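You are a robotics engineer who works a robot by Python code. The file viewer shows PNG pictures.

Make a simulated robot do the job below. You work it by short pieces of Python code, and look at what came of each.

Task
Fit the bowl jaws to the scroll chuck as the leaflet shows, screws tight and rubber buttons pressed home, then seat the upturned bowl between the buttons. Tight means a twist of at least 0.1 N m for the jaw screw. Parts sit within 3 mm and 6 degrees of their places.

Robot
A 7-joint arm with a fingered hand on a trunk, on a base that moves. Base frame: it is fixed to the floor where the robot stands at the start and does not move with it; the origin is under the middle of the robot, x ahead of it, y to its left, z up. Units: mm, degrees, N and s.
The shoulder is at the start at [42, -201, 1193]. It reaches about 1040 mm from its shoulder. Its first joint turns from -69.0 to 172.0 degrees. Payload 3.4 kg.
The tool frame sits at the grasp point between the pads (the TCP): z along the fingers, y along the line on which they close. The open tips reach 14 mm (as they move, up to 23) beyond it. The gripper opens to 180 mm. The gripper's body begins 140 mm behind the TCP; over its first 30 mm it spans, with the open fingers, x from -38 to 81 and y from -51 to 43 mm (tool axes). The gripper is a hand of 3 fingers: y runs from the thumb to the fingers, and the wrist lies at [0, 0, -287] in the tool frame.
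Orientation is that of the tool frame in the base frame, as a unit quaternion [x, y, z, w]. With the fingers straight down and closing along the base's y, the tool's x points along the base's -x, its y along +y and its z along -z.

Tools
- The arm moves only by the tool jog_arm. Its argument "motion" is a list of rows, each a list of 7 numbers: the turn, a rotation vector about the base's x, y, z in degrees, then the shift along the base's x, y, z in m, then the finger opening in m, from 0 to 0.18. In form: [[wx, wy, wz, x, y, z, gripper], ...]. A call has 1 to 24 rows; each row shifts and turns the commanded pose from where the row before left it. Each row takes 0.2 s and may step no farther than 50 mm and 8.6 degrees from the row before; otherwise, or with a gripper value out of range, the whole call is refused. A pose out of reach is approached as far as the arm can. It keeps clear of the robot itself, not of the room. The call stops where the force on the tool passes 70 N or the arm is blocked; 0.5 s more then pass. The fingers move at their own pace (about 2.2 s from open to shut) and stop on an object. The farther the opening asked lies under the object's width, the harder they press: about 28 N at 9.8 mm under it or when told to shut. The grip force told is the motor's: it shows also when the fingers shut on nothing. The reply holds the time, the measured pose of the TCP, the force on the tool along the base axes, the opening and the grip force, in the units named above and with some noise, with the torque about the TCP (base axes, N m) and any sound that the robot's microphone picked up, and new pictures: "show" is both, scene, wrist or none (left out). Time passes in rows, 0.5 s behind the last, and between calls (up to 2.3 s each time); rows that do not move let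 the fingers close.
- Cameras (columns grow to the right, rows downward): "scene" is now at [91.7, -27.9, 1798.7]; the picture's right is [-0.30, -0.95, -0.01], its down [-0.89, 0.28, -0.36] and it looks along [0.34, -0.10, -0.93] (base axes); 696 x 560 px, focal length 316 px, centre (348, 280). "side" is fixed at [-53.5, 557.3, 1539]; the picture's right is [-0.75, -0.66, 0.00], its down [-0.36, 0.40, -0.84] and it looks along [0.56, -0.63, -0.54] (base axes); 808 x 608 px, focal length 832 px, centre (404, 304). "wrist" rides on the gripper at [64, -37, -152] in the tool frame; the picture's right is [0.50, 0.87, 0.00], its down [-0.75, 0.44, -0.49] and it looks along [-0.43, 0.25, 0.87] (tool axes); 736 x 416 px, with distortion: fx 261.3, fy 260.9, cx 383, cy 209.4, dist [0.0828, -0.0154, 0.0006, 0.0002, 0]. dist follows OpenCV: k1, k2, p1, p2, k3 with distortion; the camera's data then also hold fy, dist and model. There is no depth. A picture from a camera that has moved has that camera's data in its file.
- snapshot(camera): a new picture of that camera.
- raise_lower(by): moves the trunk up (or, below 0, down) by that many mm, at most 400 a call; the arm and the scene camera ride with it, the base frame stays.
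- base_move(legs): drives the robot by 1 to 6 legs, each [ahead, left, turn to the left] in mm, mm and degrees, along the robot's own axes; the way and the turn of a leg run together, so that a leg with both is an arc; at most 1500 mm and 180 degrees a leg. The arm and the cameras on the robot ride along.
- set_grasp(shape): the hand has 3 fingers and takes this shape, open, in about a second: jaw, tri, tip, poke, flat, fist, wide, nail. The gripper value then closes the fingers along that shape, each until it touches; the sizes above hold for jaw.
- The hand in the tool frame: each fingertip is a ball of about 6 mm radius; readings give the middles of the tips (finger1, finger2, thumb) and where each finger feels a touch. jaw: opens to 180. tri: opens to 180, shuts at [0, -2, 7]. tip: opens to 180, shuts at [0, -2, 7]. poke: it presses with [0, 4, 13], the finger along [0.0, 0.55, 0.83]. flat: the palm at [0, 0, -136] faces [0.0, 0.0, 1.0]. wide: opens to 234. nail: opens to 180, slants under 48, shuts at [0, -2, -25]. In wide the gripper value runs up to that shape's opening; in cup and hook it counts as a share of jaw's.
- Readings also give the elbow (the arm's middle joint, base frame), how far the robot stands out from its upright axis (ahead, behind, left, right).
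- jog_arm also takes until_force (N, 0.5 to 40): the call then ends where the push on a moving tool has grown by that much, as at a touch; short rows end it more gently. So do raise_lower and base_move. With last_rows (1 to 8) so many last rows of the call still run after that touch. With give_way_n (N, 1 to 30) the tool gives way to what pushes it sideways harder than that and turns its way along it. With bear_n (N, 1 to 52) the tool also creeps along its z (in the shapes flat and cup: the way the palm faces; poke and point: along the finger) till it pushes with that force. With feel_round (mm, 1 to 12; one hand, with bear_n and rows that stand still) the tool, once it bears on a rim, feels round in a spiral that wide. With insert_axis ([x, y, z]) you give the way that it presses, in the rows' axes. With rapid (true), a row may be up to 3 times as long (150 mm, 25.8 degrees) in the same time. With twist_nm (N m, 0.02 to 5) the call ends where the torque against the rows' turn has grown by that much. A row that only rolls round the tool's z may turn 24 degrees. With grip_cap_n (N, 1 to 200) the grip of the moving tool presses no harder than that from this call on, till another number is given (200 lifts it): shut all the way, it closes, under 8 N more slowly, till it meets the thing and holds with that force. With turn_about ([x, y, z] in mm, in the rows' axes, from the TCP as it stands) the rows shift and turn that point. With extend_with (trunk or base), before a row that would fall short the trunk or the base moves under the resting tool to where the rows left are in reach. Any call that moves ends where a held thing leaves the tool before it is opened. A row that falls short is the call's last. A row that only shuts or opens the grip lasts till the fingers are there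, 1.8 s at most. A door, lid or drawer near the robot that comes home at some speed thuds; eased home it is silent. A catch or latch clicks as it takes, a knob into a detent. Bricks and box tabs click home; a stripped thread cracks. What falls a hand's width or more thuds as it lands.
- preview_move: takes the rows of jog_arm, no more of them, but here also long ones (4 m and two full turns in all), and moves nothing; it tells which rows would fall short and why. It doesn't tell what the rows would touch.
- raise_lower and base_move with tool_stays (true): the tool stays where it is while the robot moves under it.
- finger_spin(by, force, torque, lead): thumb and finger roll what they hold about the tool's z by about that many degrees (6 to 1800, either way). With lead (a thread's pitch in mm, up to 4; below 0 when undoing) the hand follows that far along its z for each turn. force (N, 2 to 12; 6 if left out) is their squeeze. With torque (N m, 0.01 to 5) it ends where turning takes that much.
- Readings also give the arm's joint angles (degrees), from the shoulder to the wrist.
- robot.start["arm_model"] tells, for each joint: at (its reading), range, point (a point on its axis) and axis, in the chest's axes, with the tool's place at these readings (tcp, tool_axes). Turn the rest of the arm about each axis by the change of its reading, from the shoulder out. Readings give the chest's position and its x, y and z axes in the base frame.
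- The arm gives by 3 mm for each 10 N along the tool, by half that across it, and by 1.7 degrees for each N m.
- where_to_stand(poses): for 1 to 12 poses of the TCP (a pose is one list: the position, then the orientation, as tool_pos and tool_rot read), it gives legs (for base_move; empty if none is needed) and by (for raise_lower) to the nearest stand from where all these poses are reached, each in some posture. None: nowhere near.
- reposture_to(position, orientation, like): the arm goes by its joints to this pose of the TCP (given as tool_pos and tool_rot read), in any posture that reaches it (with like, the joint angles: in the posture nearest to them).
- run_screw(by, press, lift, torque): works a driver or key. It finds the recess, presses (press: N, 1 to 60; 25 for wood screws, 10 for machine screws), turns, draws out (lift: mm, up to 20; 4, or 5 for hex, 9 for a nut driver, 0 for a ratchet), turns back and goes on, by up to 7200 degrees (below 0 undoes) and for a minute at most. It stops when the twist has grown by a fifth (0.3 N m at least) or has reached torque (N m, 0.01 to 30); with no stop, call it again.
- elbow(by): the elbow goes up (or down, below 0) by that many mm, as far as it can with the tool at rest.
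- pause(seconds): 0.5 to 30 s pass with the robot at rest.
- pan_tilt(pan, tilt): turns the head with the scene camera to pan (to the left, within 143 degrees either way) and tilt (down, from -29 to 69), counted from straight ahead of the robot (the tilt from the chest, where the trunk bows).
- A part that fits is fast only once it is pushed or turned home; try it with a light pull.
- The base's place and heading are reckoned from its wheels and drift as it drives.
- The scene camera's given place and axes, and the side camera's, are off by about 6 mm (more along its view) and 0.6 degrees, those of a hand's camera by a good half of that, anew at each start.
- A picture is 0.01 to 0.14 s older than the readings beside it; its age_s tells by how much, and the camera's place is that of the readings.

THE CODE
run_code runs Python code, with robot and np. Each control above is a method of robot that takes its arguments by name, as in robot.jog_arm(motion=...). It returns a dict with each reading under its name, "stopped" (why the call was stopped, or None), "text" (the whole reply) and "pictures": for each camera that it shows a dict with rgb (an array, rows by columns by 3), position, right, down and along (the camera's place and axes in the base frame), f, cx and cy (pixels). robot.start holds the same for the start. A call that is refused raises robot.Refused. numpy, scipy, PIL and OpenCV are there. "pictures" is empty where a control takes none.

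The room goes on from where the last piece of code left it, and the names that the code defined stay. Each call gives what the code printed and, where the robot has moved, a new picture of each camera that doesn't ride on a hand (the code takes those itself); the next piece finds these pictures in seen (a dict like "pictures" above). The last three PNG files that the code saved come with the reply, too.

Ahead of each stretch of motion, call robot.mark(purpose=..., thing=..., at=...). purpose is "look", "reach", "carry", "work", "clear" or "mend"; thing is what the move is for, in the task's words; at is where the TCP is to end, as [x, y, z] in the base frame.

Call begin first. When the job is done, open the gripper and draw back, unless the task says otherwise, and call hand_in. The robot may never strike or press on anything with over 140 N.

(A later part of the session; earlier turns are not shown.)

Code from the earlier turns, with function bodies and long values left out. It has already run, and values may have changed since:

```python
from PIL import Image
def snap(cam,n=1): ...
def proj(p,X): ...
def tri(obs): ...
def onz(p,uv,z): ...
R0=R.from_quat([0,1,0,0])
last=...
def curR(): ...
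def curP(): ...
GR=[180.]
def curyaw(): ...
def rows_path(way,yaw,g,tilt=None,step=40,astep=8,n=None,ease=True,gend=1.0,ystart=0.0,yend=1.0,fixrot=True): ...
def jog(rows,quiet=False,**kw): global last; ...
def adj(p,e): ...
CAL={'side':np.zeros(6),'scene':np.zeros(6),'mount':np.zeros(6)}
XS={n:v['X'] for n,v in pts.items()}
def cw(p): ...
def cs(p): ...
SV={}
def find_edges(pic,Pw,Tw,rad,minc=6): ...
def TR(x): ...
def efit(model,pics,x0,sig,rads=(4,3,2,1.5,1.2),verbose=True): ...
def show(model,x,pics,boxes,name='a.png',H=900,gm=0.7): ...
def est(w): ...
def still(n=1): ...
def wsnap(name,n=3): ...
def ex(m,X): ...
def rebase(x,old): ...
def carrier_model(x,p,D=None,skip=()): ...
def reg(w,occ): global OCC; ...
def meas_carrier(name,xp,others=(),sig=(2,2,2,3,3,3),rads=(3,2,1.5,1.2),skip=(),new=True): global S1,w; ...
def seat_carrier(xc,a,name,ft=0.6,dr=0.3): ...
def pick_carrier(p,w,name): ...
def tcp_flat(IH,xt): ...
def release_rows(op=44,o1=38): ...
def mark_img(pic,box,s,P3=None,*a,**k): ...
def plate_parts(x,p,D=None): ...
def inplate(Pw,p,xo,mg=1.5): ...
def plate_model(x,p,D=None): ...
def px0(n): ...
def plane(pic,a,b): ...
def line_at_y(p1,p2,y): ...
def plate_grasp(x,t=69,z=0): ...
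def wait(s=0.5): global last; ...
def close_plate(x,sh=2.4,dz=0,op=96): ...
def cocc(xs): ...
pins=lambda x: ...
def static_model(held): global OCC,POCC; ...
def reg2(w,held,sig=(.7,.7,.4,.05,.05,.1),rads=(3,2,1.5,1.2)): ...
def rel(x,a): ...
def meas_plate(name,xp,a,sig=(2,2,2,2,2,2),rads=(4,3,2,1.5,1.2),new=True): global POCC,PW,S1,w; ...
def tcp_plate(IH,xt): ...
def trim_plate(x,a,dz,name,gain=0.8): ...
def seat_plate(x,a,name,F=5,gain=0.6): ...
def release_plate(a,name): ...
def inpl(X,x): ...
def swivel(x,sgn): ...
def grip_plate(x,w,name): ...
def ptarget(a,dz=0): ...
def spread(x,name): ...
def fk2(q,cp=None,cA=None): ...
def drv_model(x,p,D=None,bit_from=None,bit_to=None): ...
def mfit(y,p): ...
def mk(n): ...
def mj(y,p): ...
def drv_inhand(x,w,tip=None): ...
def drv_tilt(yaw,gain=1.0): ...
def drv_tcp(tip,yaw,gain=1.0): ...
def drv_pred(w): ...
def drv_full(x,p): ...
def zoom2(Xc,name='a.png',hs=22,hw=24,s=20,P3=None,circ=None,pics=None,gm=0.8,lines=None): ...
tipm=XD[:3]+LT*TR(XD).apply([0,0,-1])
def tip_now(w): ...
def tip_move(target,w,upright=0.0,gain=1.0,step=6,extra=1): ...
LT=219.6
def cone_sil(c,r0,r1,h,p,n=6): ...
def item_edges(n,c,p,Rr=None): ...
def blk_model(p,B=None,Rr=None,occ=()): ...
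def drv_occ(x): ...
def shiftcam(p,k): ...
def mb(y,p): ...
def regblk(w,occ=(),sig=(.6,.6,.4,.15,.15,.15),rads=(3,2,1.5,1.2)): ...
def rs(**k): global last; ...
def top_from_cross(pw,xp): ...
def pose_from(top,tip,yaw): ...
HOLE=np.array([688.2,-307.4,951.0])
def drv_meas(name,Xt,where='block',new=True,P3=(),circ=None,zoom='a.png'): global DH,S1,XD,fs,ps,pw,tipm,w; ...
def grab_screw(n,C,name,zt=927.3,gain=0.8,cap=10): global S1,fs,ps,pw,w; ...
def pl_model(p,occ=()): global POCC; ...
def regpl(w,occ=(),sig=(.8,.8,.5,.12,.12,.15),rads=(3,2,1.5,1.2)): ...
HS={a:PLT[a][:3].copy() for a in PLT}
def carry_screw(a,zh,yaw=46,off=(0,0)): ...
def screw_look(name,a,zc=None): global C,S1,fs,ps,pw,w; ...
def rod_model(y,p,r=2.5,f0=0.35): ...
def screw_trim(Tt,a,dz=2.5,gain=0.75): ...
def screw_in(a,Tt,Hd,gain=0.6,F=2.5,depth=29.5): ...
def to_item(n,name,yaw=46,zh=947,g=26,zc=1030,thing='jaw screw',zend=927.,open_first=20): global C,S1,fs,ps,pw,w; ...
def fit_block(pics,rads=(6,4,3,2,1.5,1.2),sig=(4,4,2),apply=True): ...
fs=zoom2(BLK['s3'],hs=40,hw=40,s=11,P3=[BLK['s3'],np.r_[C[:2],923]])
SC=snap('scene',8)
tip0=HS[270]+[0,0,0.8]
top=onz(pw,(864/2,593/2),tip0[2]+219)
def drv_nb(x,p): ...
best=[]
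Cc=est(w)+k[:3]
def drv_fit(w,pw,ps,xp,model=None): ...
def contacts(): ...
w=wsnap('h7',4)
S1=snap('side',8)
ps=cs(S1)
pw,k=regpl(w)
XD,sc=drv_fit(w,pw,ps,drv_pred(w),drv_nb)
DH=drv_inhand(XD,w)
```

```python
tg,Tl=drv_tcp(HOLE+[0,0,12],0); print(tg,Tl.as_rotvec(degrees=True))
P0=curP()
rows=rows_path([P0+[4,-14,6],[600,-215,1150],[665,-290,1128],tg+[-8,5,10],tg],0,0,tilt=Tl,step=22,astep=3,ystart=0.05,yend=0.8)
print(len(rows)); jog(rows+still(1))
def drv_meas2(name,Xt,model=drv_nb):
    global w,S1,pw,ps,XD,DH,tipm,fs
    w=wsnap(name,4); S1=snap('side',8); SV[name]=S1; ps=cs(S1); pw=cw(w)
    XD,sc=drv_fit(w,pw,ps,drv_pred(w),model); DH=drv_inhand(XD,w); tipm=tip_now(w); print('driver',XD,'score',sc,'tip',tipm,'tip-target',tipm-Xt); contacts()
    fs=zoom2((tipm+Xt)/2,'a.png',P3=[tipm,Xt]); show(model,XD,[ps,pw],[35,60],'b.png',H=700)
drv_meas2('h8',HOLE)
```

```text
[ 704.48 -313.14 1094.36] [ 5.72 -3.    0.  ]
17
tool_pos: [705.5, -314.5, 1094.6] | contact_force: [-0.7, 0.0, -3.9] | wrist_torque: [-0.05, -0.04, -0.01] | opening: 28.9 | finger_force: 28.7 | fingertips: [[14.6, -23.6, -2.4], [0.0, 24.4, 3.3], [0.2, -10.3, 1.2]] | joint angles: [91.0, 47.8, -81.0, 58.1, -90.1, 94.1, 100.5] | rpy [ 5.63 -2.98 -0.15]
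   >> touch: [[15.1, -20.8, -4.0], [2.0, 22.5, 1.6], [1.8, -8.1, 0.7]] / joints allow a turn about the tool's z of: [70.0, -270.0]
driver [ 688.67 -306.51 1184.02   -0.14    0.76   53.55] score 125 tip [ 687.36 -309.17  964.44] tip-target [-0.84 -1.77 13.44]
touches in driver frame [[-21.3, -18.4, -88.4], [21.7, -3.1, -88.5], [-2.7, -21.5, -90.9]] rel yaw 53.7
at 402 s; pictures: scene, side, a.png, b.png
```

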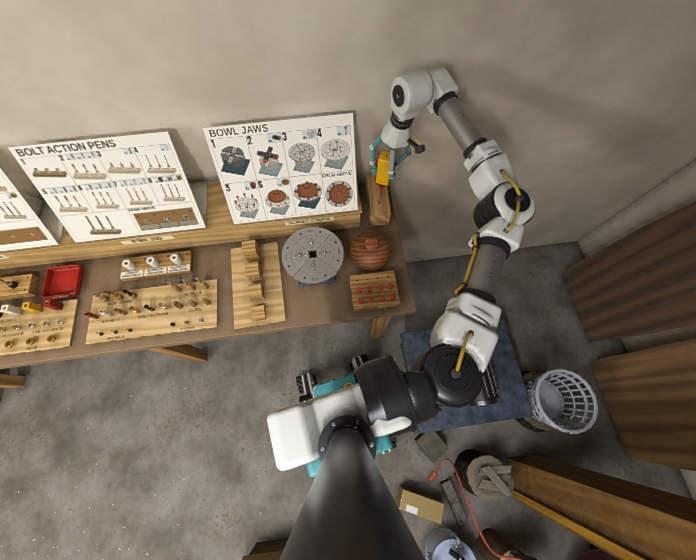

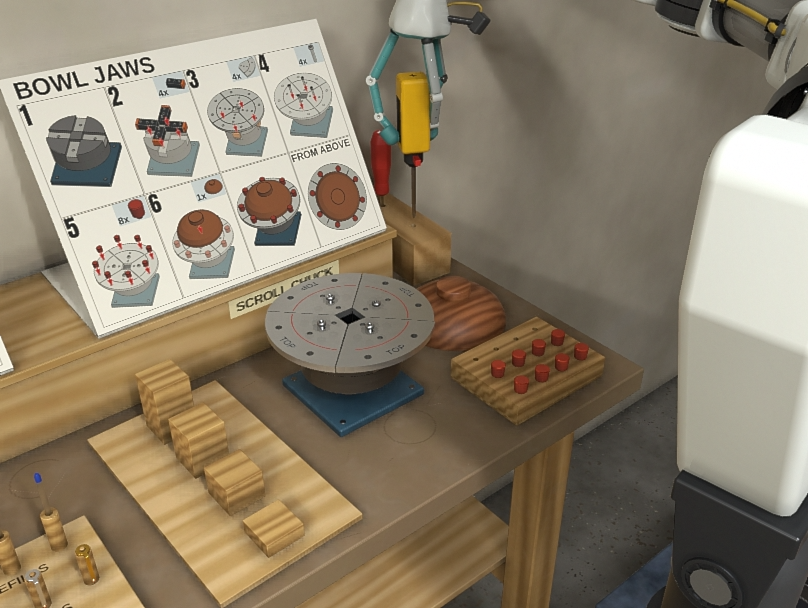

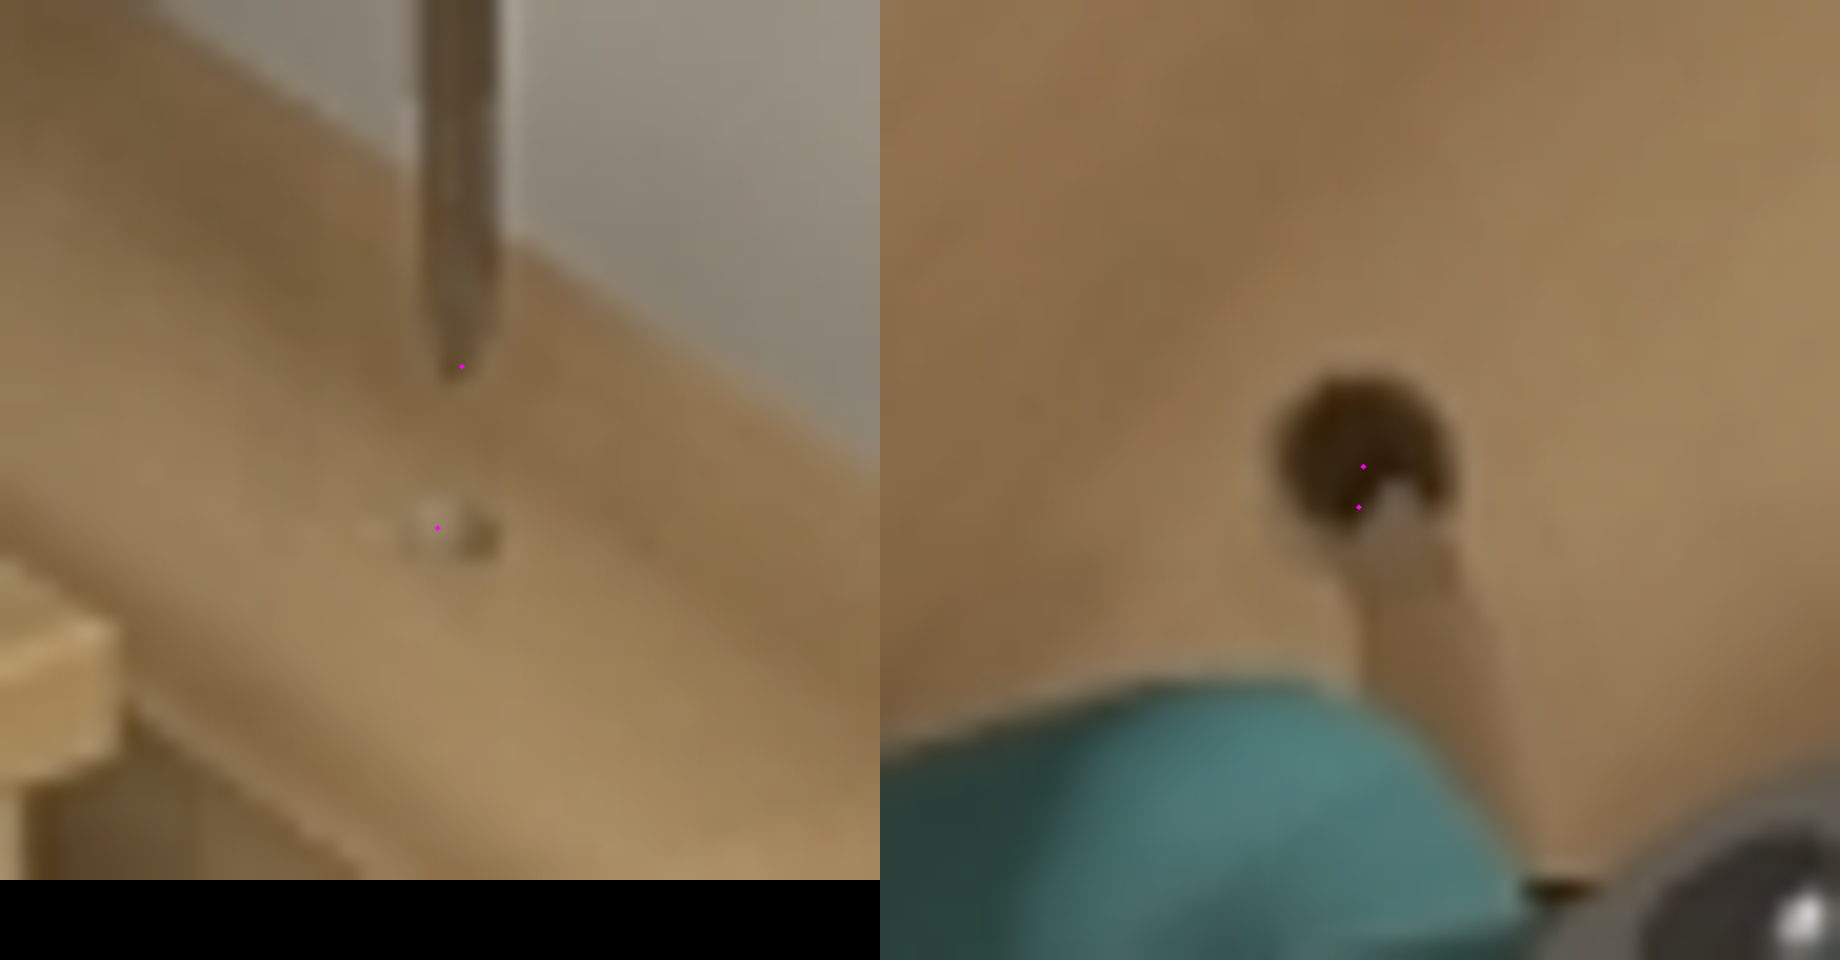

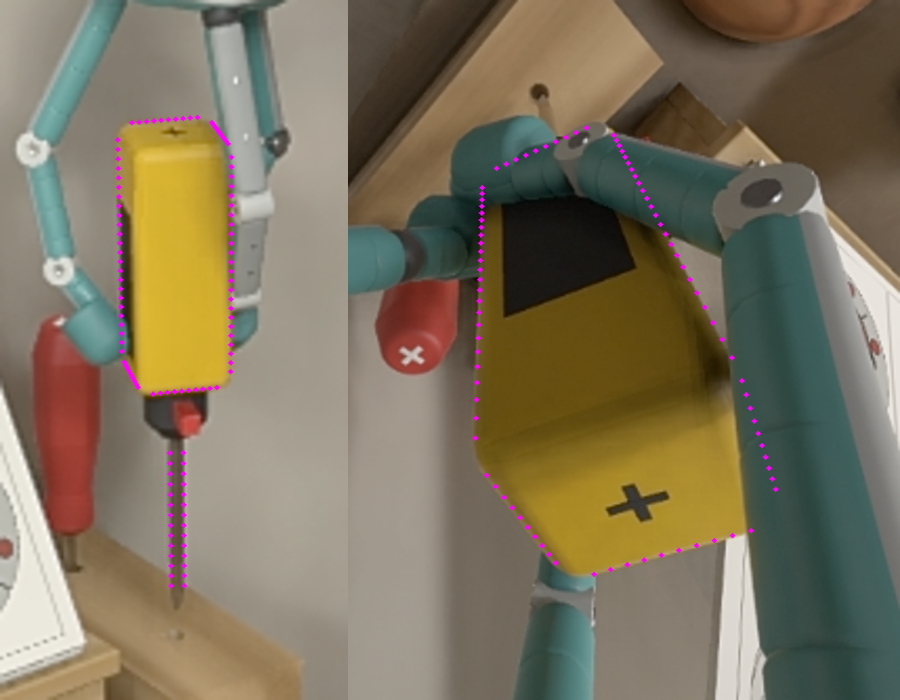

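```python
Tt,e=tri([(ps,fs[0](456,380)),(pw,fs[1](1398,490))]); Hh,e2=tri([(ps,fs[0](445,532)),(pw,fs[1](1362,467))]); print(Tt,e,Hh,e2)
d=(Hh-Tt)[:2]*0.8; dz=Tt[2]-886.9
jog([[0,0,0,float(d[0]*.6/1000),float(d[1]*.6/1000),-.003,0],[0,0,0,float(d[0]*.4/1000),float(d[1]*.4/1000),-.004,0]]+[[0,0,0,0,0,-.005,0]]*13+[[0,0,0,0,0,-.002,0]]*5,until_force=3.5)
drv_meas2('h9',HOLE,drv_model)
```

```text
[ 686.09 -307.6   964.2 ] [0.4, 0.4] [ 688.02 -307.59  950.75] [0.3, 0.3]
stopped: stopped in row 20: the force on the tool changed by as much as was asked; the commanded pose now lies on the row's line, as far along as the tool got | tool_pos: [706.7, -314.4, 1016.6] | contact_force: [1.6, -1.5, -3.3] | wrist_torque: [-0.11, -0.1, 0.01] | opening: 29.2 | finger_force: 27.8 | fingertips: [[14.6, -23.6, -2.4], [-0.2, 25.6, 1.9], [-0.1, -9.8, -0.2]] | joint angles: [85.0, 48.2, -83.2, 58.9, -90.1, 86.3, 100.4] | rpy [ 5.51 -3.09 -0.15]
   >> touch: [[15.3, -20.0, -3.8], [2.1, 21.7, 2.2], [1.6, -8.3, 1.2]] / joints allow a turn about the tool's z of: [70.0, -270.0] / stopped in row 20: the force on the tool changed by as much as was asked; the commanded pose now lies on the row's line, as far along as the tool got
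driver [ 689.   -304.76 1106.01   -0.78    0.82   53.98] score 100 tip [ 689.56 -309.05  886.45] tip-target [  1.36  -1.65 -64.55]
touches in driver frame [[-21.7, -17.9, -88.7], [20.2, -4.0, -89.1], [-3.7, -22.0, -91.6]] rel yaw 54.1
at 407 s; pictures: scene, side, a.png, b.png
```

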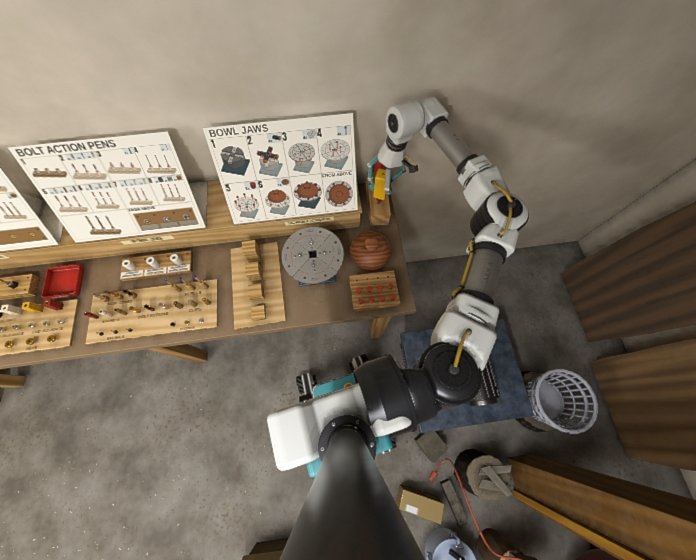

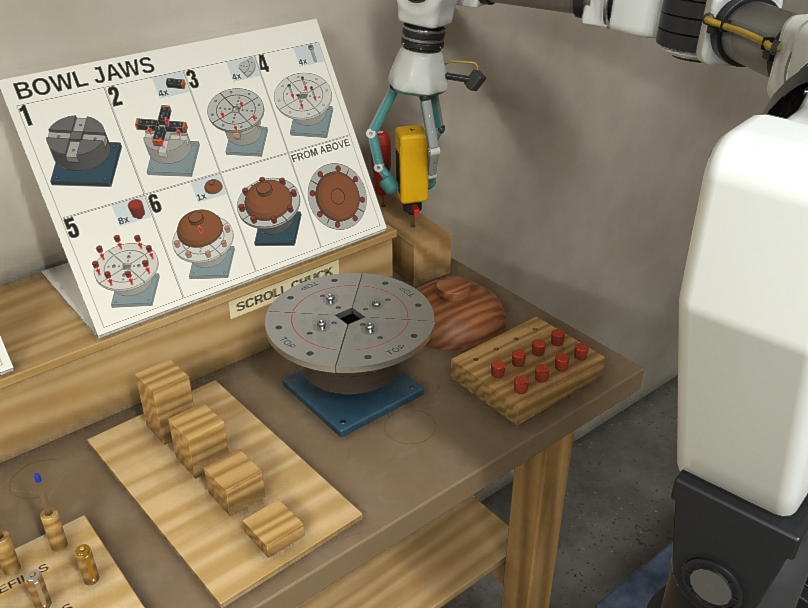

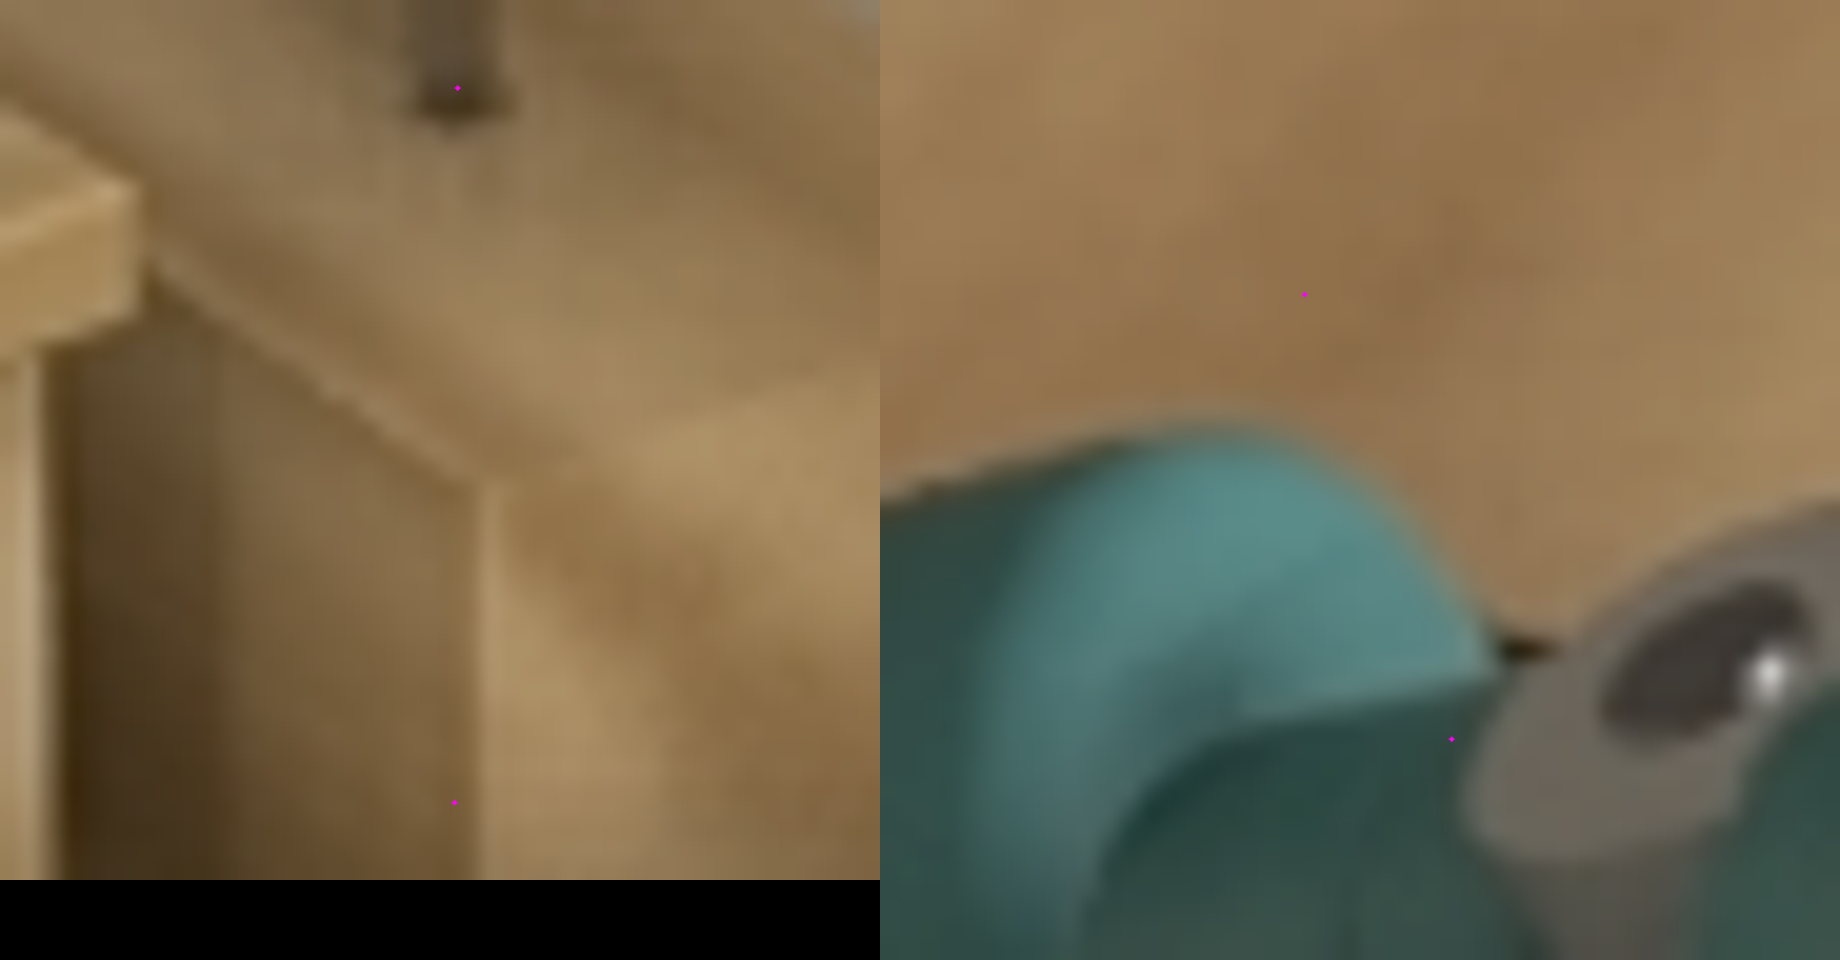

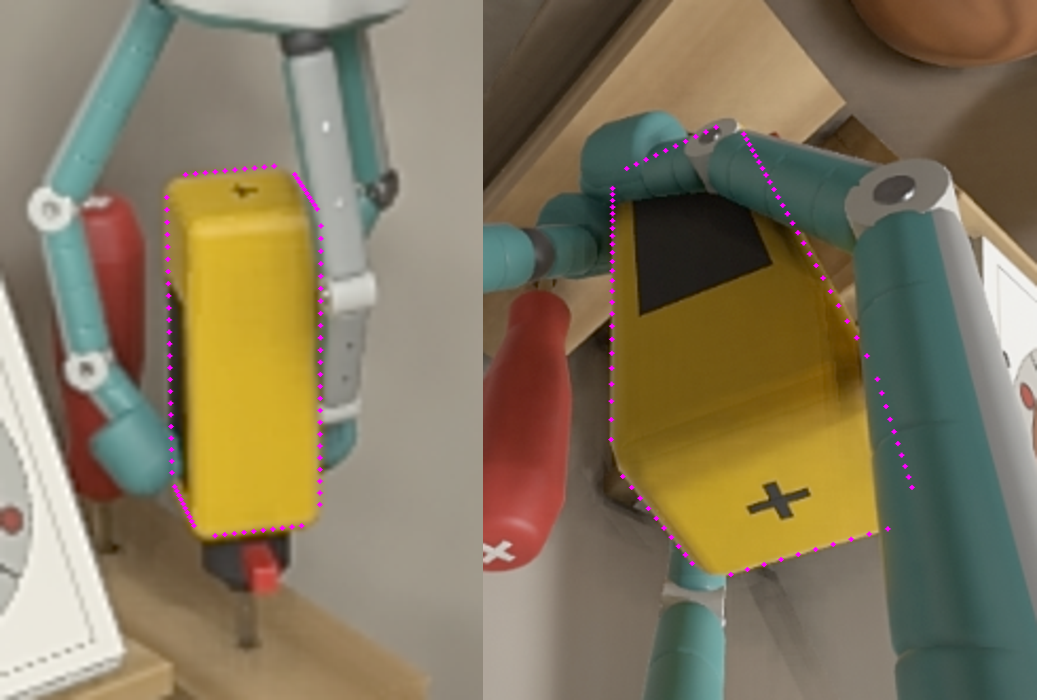

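```python
robot.mark(purpose='mend',thing='electric screwdriver, regrip in its stand',at=[690.,-304.,1025.])
jog([[0,0,0,0,0,0,0.005]]+[[0,0,0,0,0,0,0.010]]*3,give_way_n=2)
drv_meas2('h10',HOLE,drv_model)
```

```text
tool_pos: [706.8, -314.4, 1016.6] | contact_force: [2.1, 0.3, -1.9] | wrist_torque: [-0.04, -0.19, 0.0] | opening: 28.5 | finger_force: 27.8 | fingertips: [[13.3, -23.9, -4.0], [0.0, 25.4, 2.4], [-0.1, -10.6, 1.0]] | joint angles: [85.0, 48.3, -83.1, 59.1, -90.1, 86.1, 100.5] | rpy [ 5.63 -3.21 -0.16]
   >> mean force: [1.43, -0.68, -2.75] / touch: [[14.7, -19.6, -5.2], [1.9, 22.6, 1.4], [2.5, -8.2, 2.0]] / joints allow a turn about the tool's z of: [70.0, -270.0]
driver [ 689.7  -304.67 1106.36   -0.57    0.91   54.51] score 96 tip [ 689.44 -308.79  886.8 ] tip-target [  1.24  -1.39 -64.2 ]
touches in driver frame [[-21.3, -18.2, -87.6], [21.0, -4.1, -88.5], [-4.1, -21.4, -92.7]] rel yaw 54.7
at 408 s; pictures: scene, side, a.png, b.png
```

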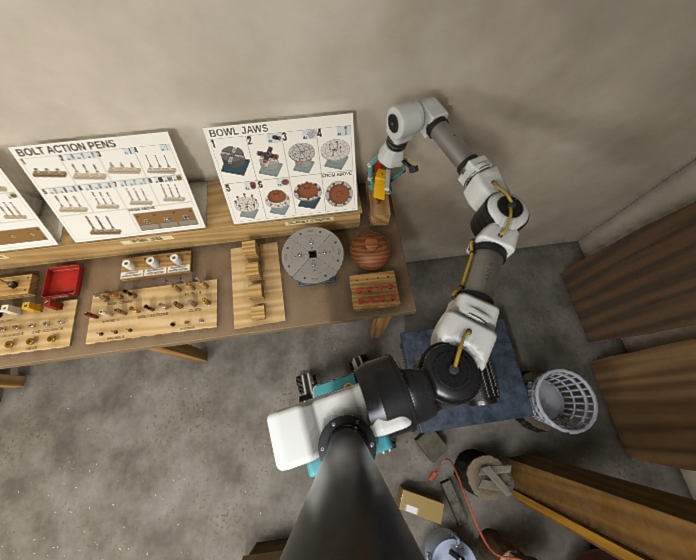

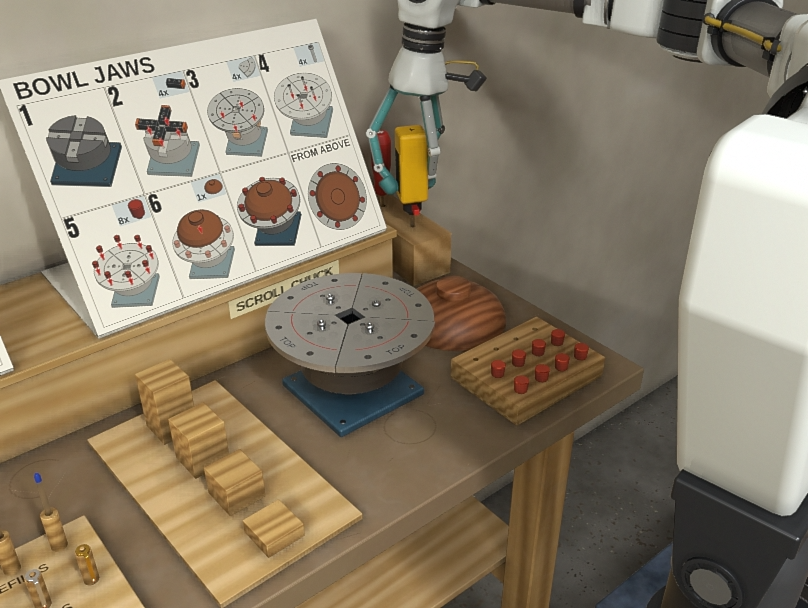

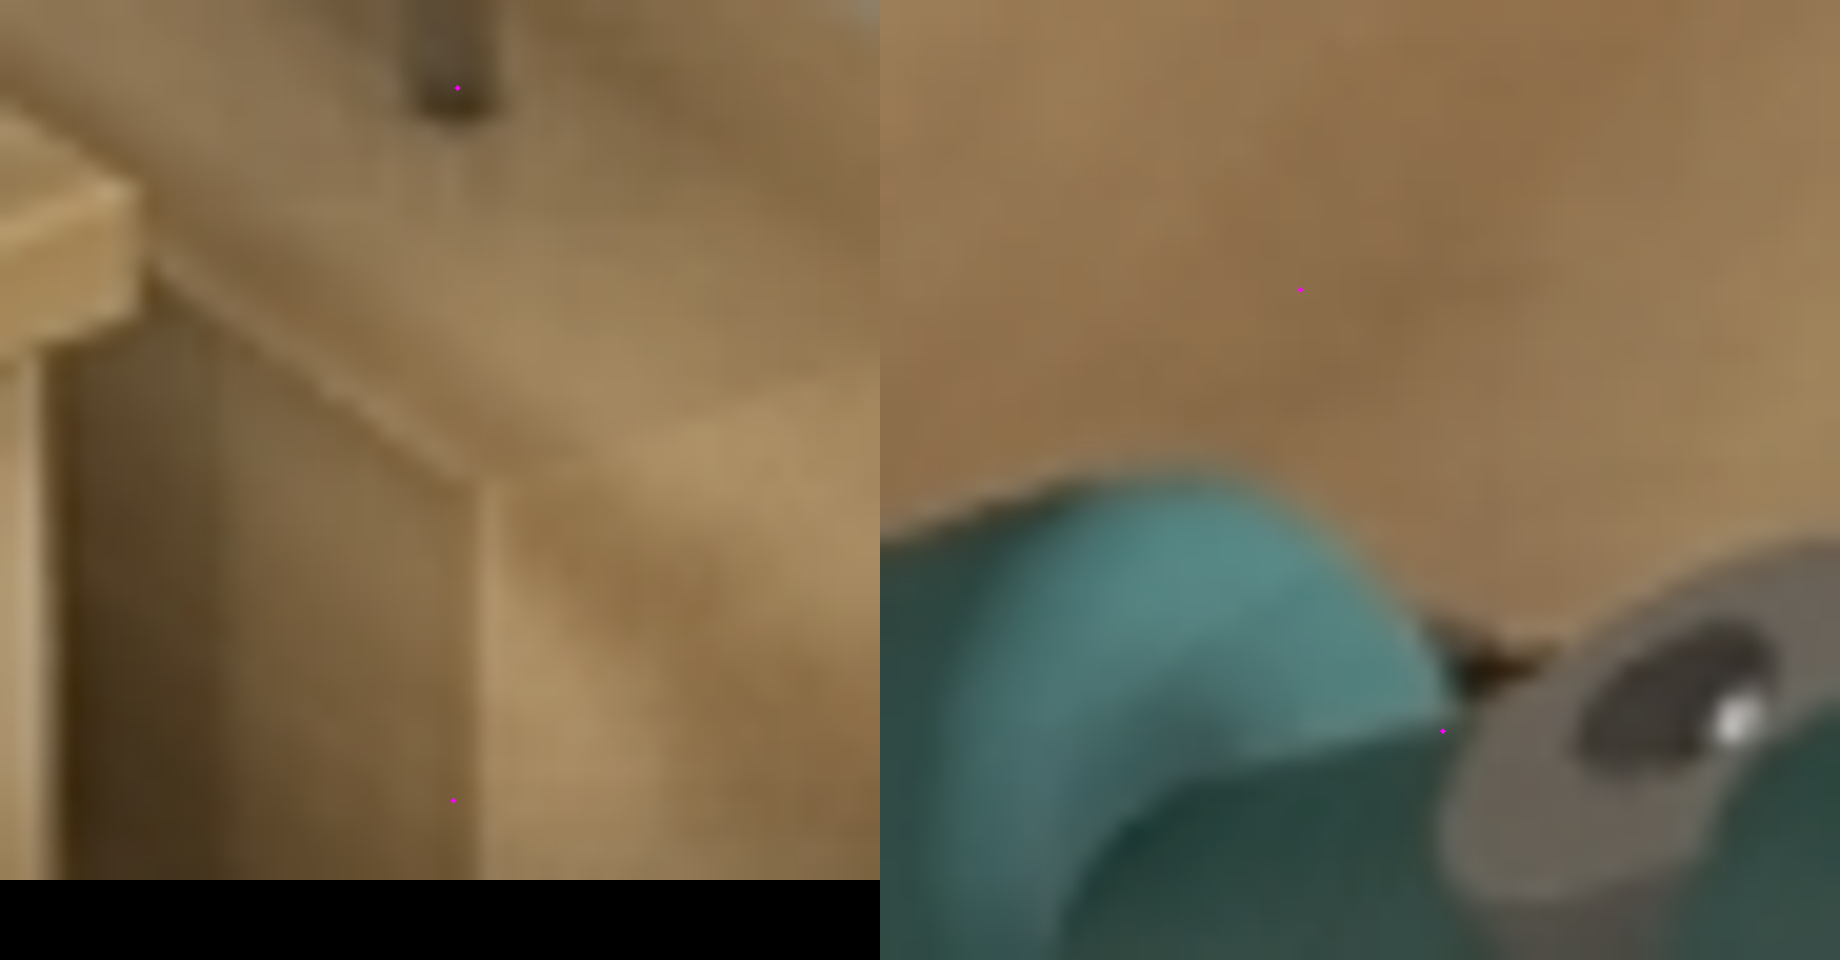

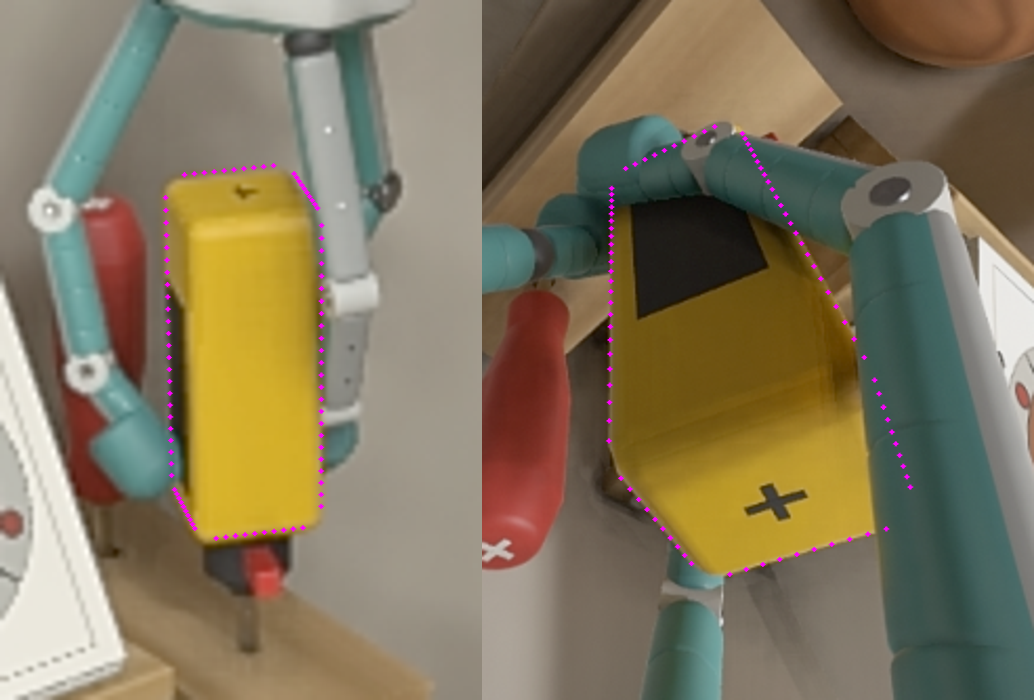

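```python
jog([[0,0,0,0,0,0,0.021]]*2+[[0,0,0,0,0,0,0.025]]*3+[[0,0,0,0,0,0,0.029]]*3,give_way_n=2)
drv_meas2('h11',HOLE,drv_model)
```

```text
stopped: stopped in row 8: the held thing left the tool; the commanded pose is now the measured one | tool_pos: [702.9, -314.6, 1020.3] | contact_force: [-0.2, -2.6, 0.4] | wrist_torque: [0.04, -0.11, 0.03] | opening: 29.1 | finger_force: 20.5 | fingertips: [[12.5, -12.5, -0.2], [-20.6, 14.2, 6.6], [0.1, -6.3, 0.8]] | joint angles: [85.3, 48.3, -83.1, 59.0, -89.9, 87.0, 100.2] | rpy [ 5.62 -2.64 -0.01]
   >> mean force: [-0.81, -2.14, 0.11] / touch: [[19.1, -3.9, -5.0], [-16.9, 13.8, 5.5], [1.3, -1.7, 0.1]] / joints allow a turn about the tool's z of: [70.0, -270.0] / stopped in row 8: the held thing left the tool; the commanded pose is now the measured one
driver [ 700.98 -294.21 1105.55    2.17    0.68   99.99] score 115 tip [ 693.25 -298.21  886.12] tip-target [  5.05   9.19 -64.88]
touches in driver frame [[-20.2, 18.2, -82.5], [-8.1, -21.1, -87.9], [-20.7, -0.2, -85.8]] rel yaw 100.0
at 410 s; pictures: scene, side, a.png, b.png
```

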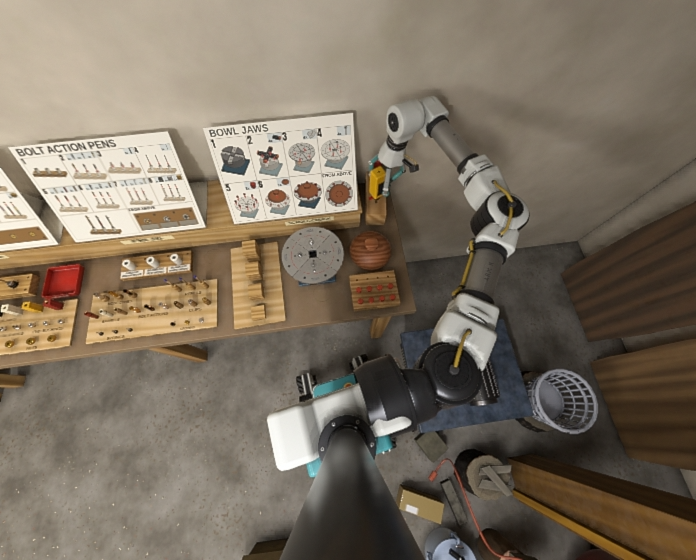

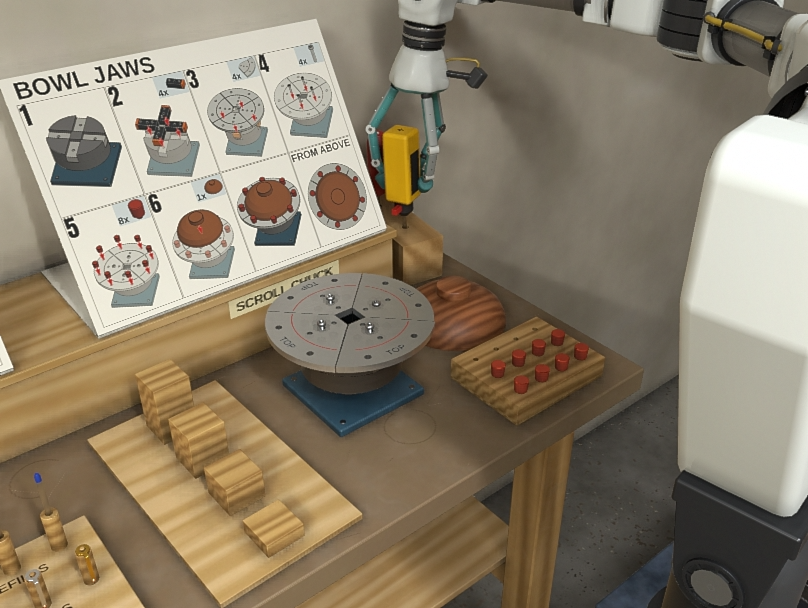

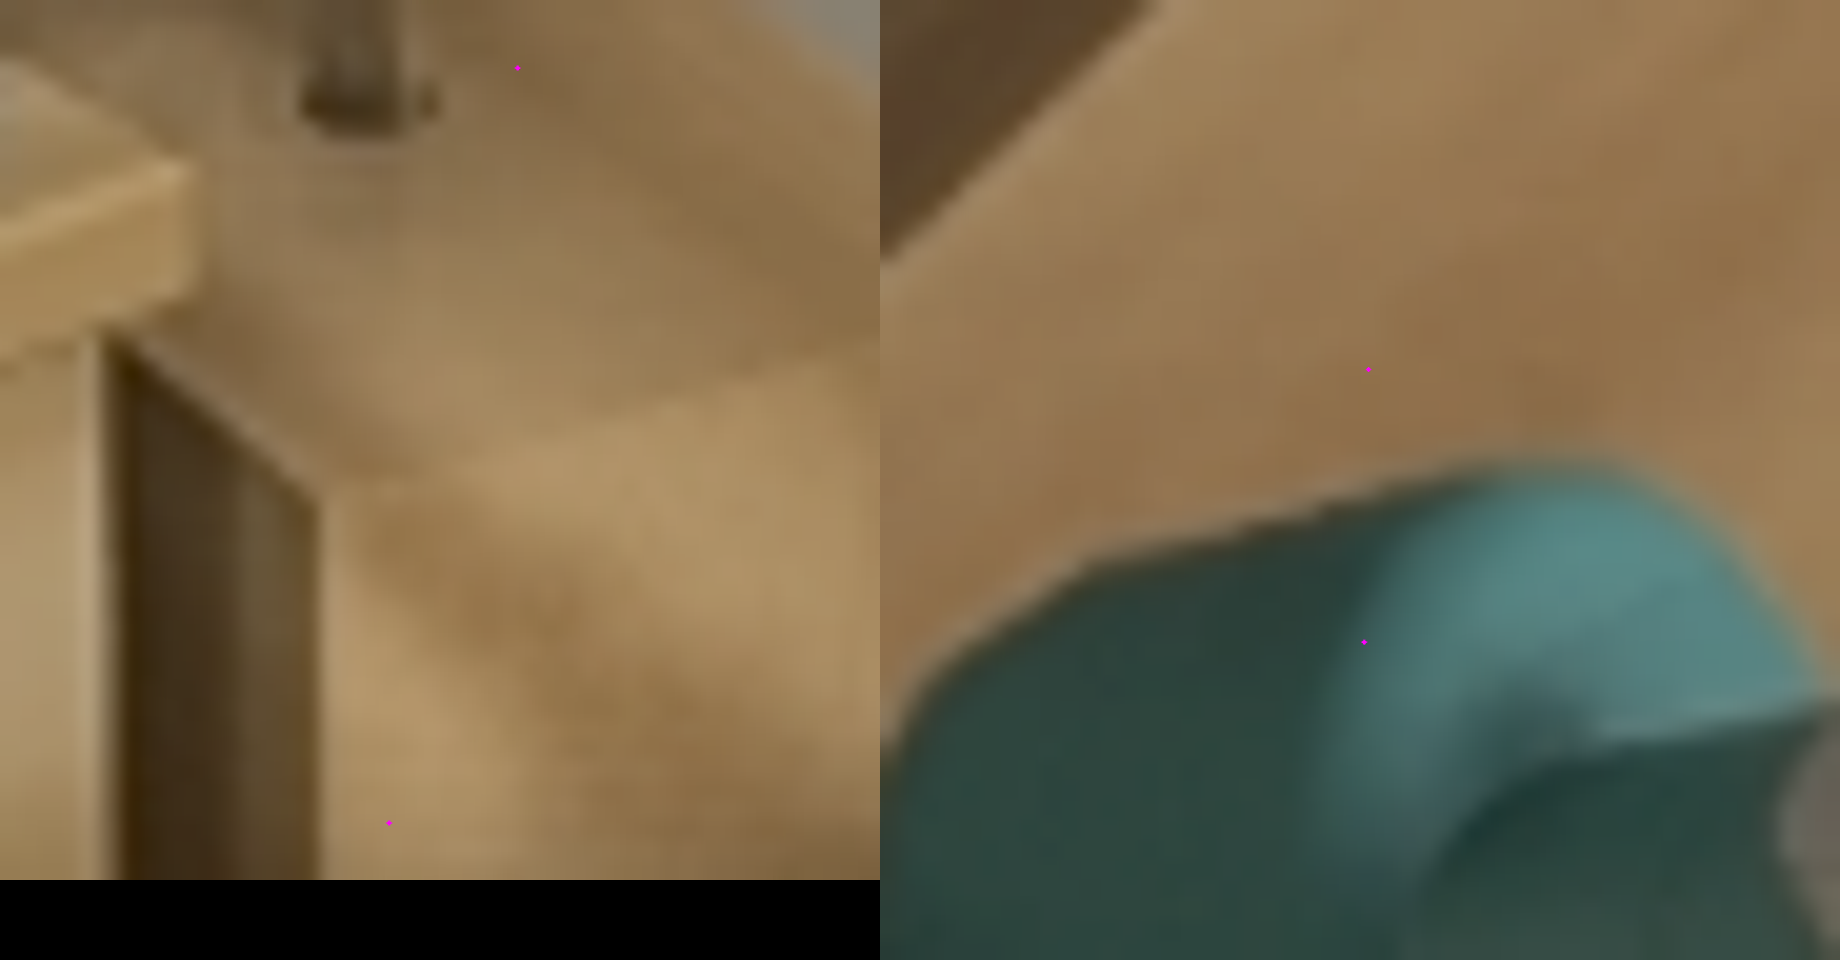

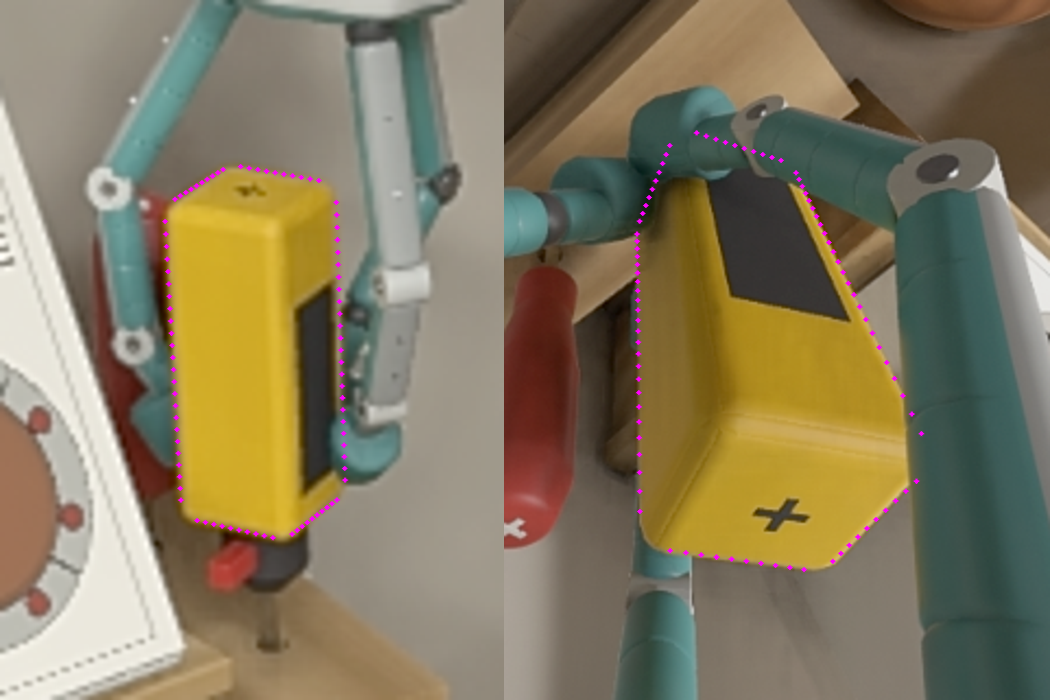

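```python
XD=pose_from(XD[:3],XD[:3]+LT*TR(XD).apply([0,0,-1]),XD[5]-90); DH=drv_inhand(XD,w)
S1=snap('side',10); ps=cs(S1); SC=snap('scene',8); pc=adj(SC,CAL['scene'])
a=mark_img(ps,(355,110,470,290),5,[XS['rdtop'],HOLE],None,gamma=0.75); b=mark_img(pw,(130,0,560,400),2.25,[XS['rdtop'],HOLE],None,gamma=.75)
im=Image.new('RGB',(a.width+b.width,900)); im.paste(a,(0,0)); im.paste(b,(a.width,0)); im.save('a.png'); print(a.width)
c=mark_img(pc,(350,150,420,235),10,[XS['rdtop'],HOLE],'b.png',gamma=.75)
```

```text
575
at 410 s; pictures: a.png, b.png
```

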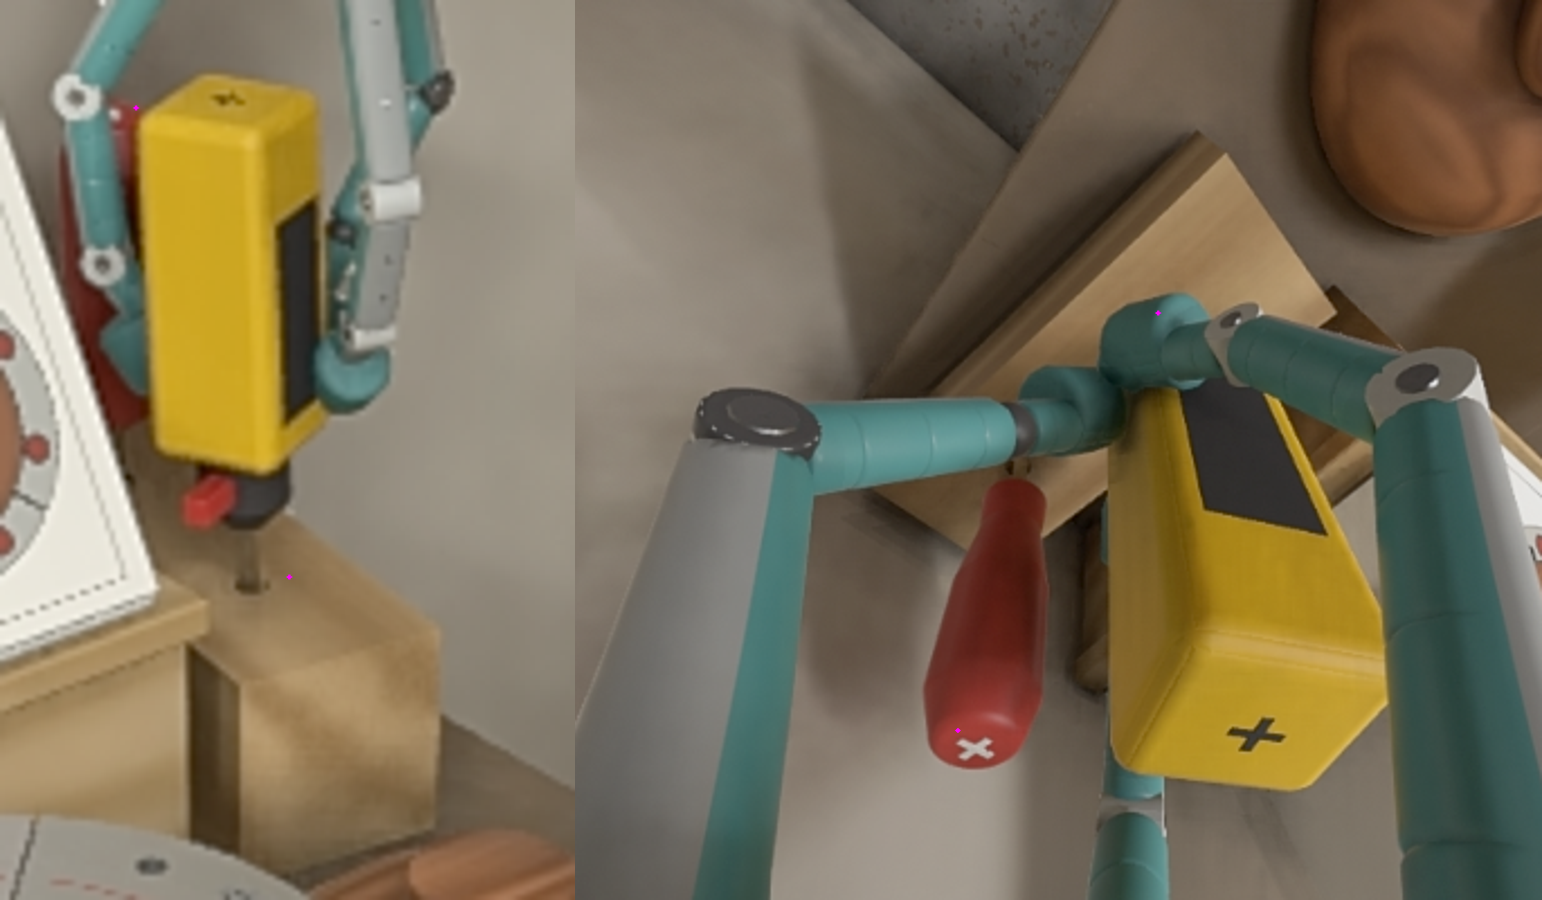

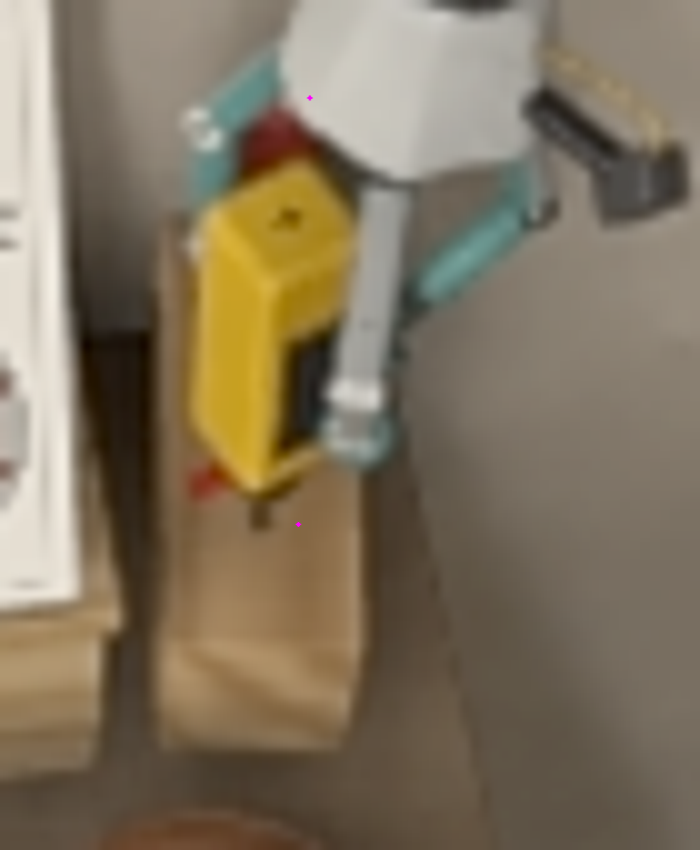

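```python
GR[0]=29
rows=[[0,0,8,.001,-.004,0,.029],[0,0,8,.001,-.005,0,.034],[0,0,8,0,-.005,0,.046],[0,0,2,0,-.002,0,.060],[0,0,0,0,0,0,.070],[0,0,0,0,0,0,.070]]
jog(rows)
w=wsnap('h12',4); S1=snap('side',8); SV['h12']=S1; ps=cs(S1); pw=cw(w)
XD,sc=drv_fit(w,pw,ps,XD,drv_model); print(XD,sc,est(w))
show(drv_model,XD,[ps,pw],[45,80],'a.png',H=800)
```

```text
tool_pos: [704.7, -330.0, 1020.2] | contact_force: [1.0, 0.3, -0.5] | wrist_torque: [0.04, 0.0, 0.0] | opening: 69.4 | finger_force: 0.0 | fingertips: [[36.0, 21.1, 7.6], [-36.1, 21.0, 7.1], [-0.4, -41.0, 8.3]] | joint angles: [85.3, 46.7, -82.8, 52.9, -89.1, 89.5, 69.8] | rpy [ 5.42 -3.03 26.15]
   >> mean force: [-0.08, -0.17, 0.6] / joints allow a turn about the tool's z of: [100.0, -240.0]
[ 697.08 -293.02 1101.98    3.56    2.21   20.23] 56 [ 704.91 -330.29 1020.57]
at 412 s; pictures: scene, side, a.png
```

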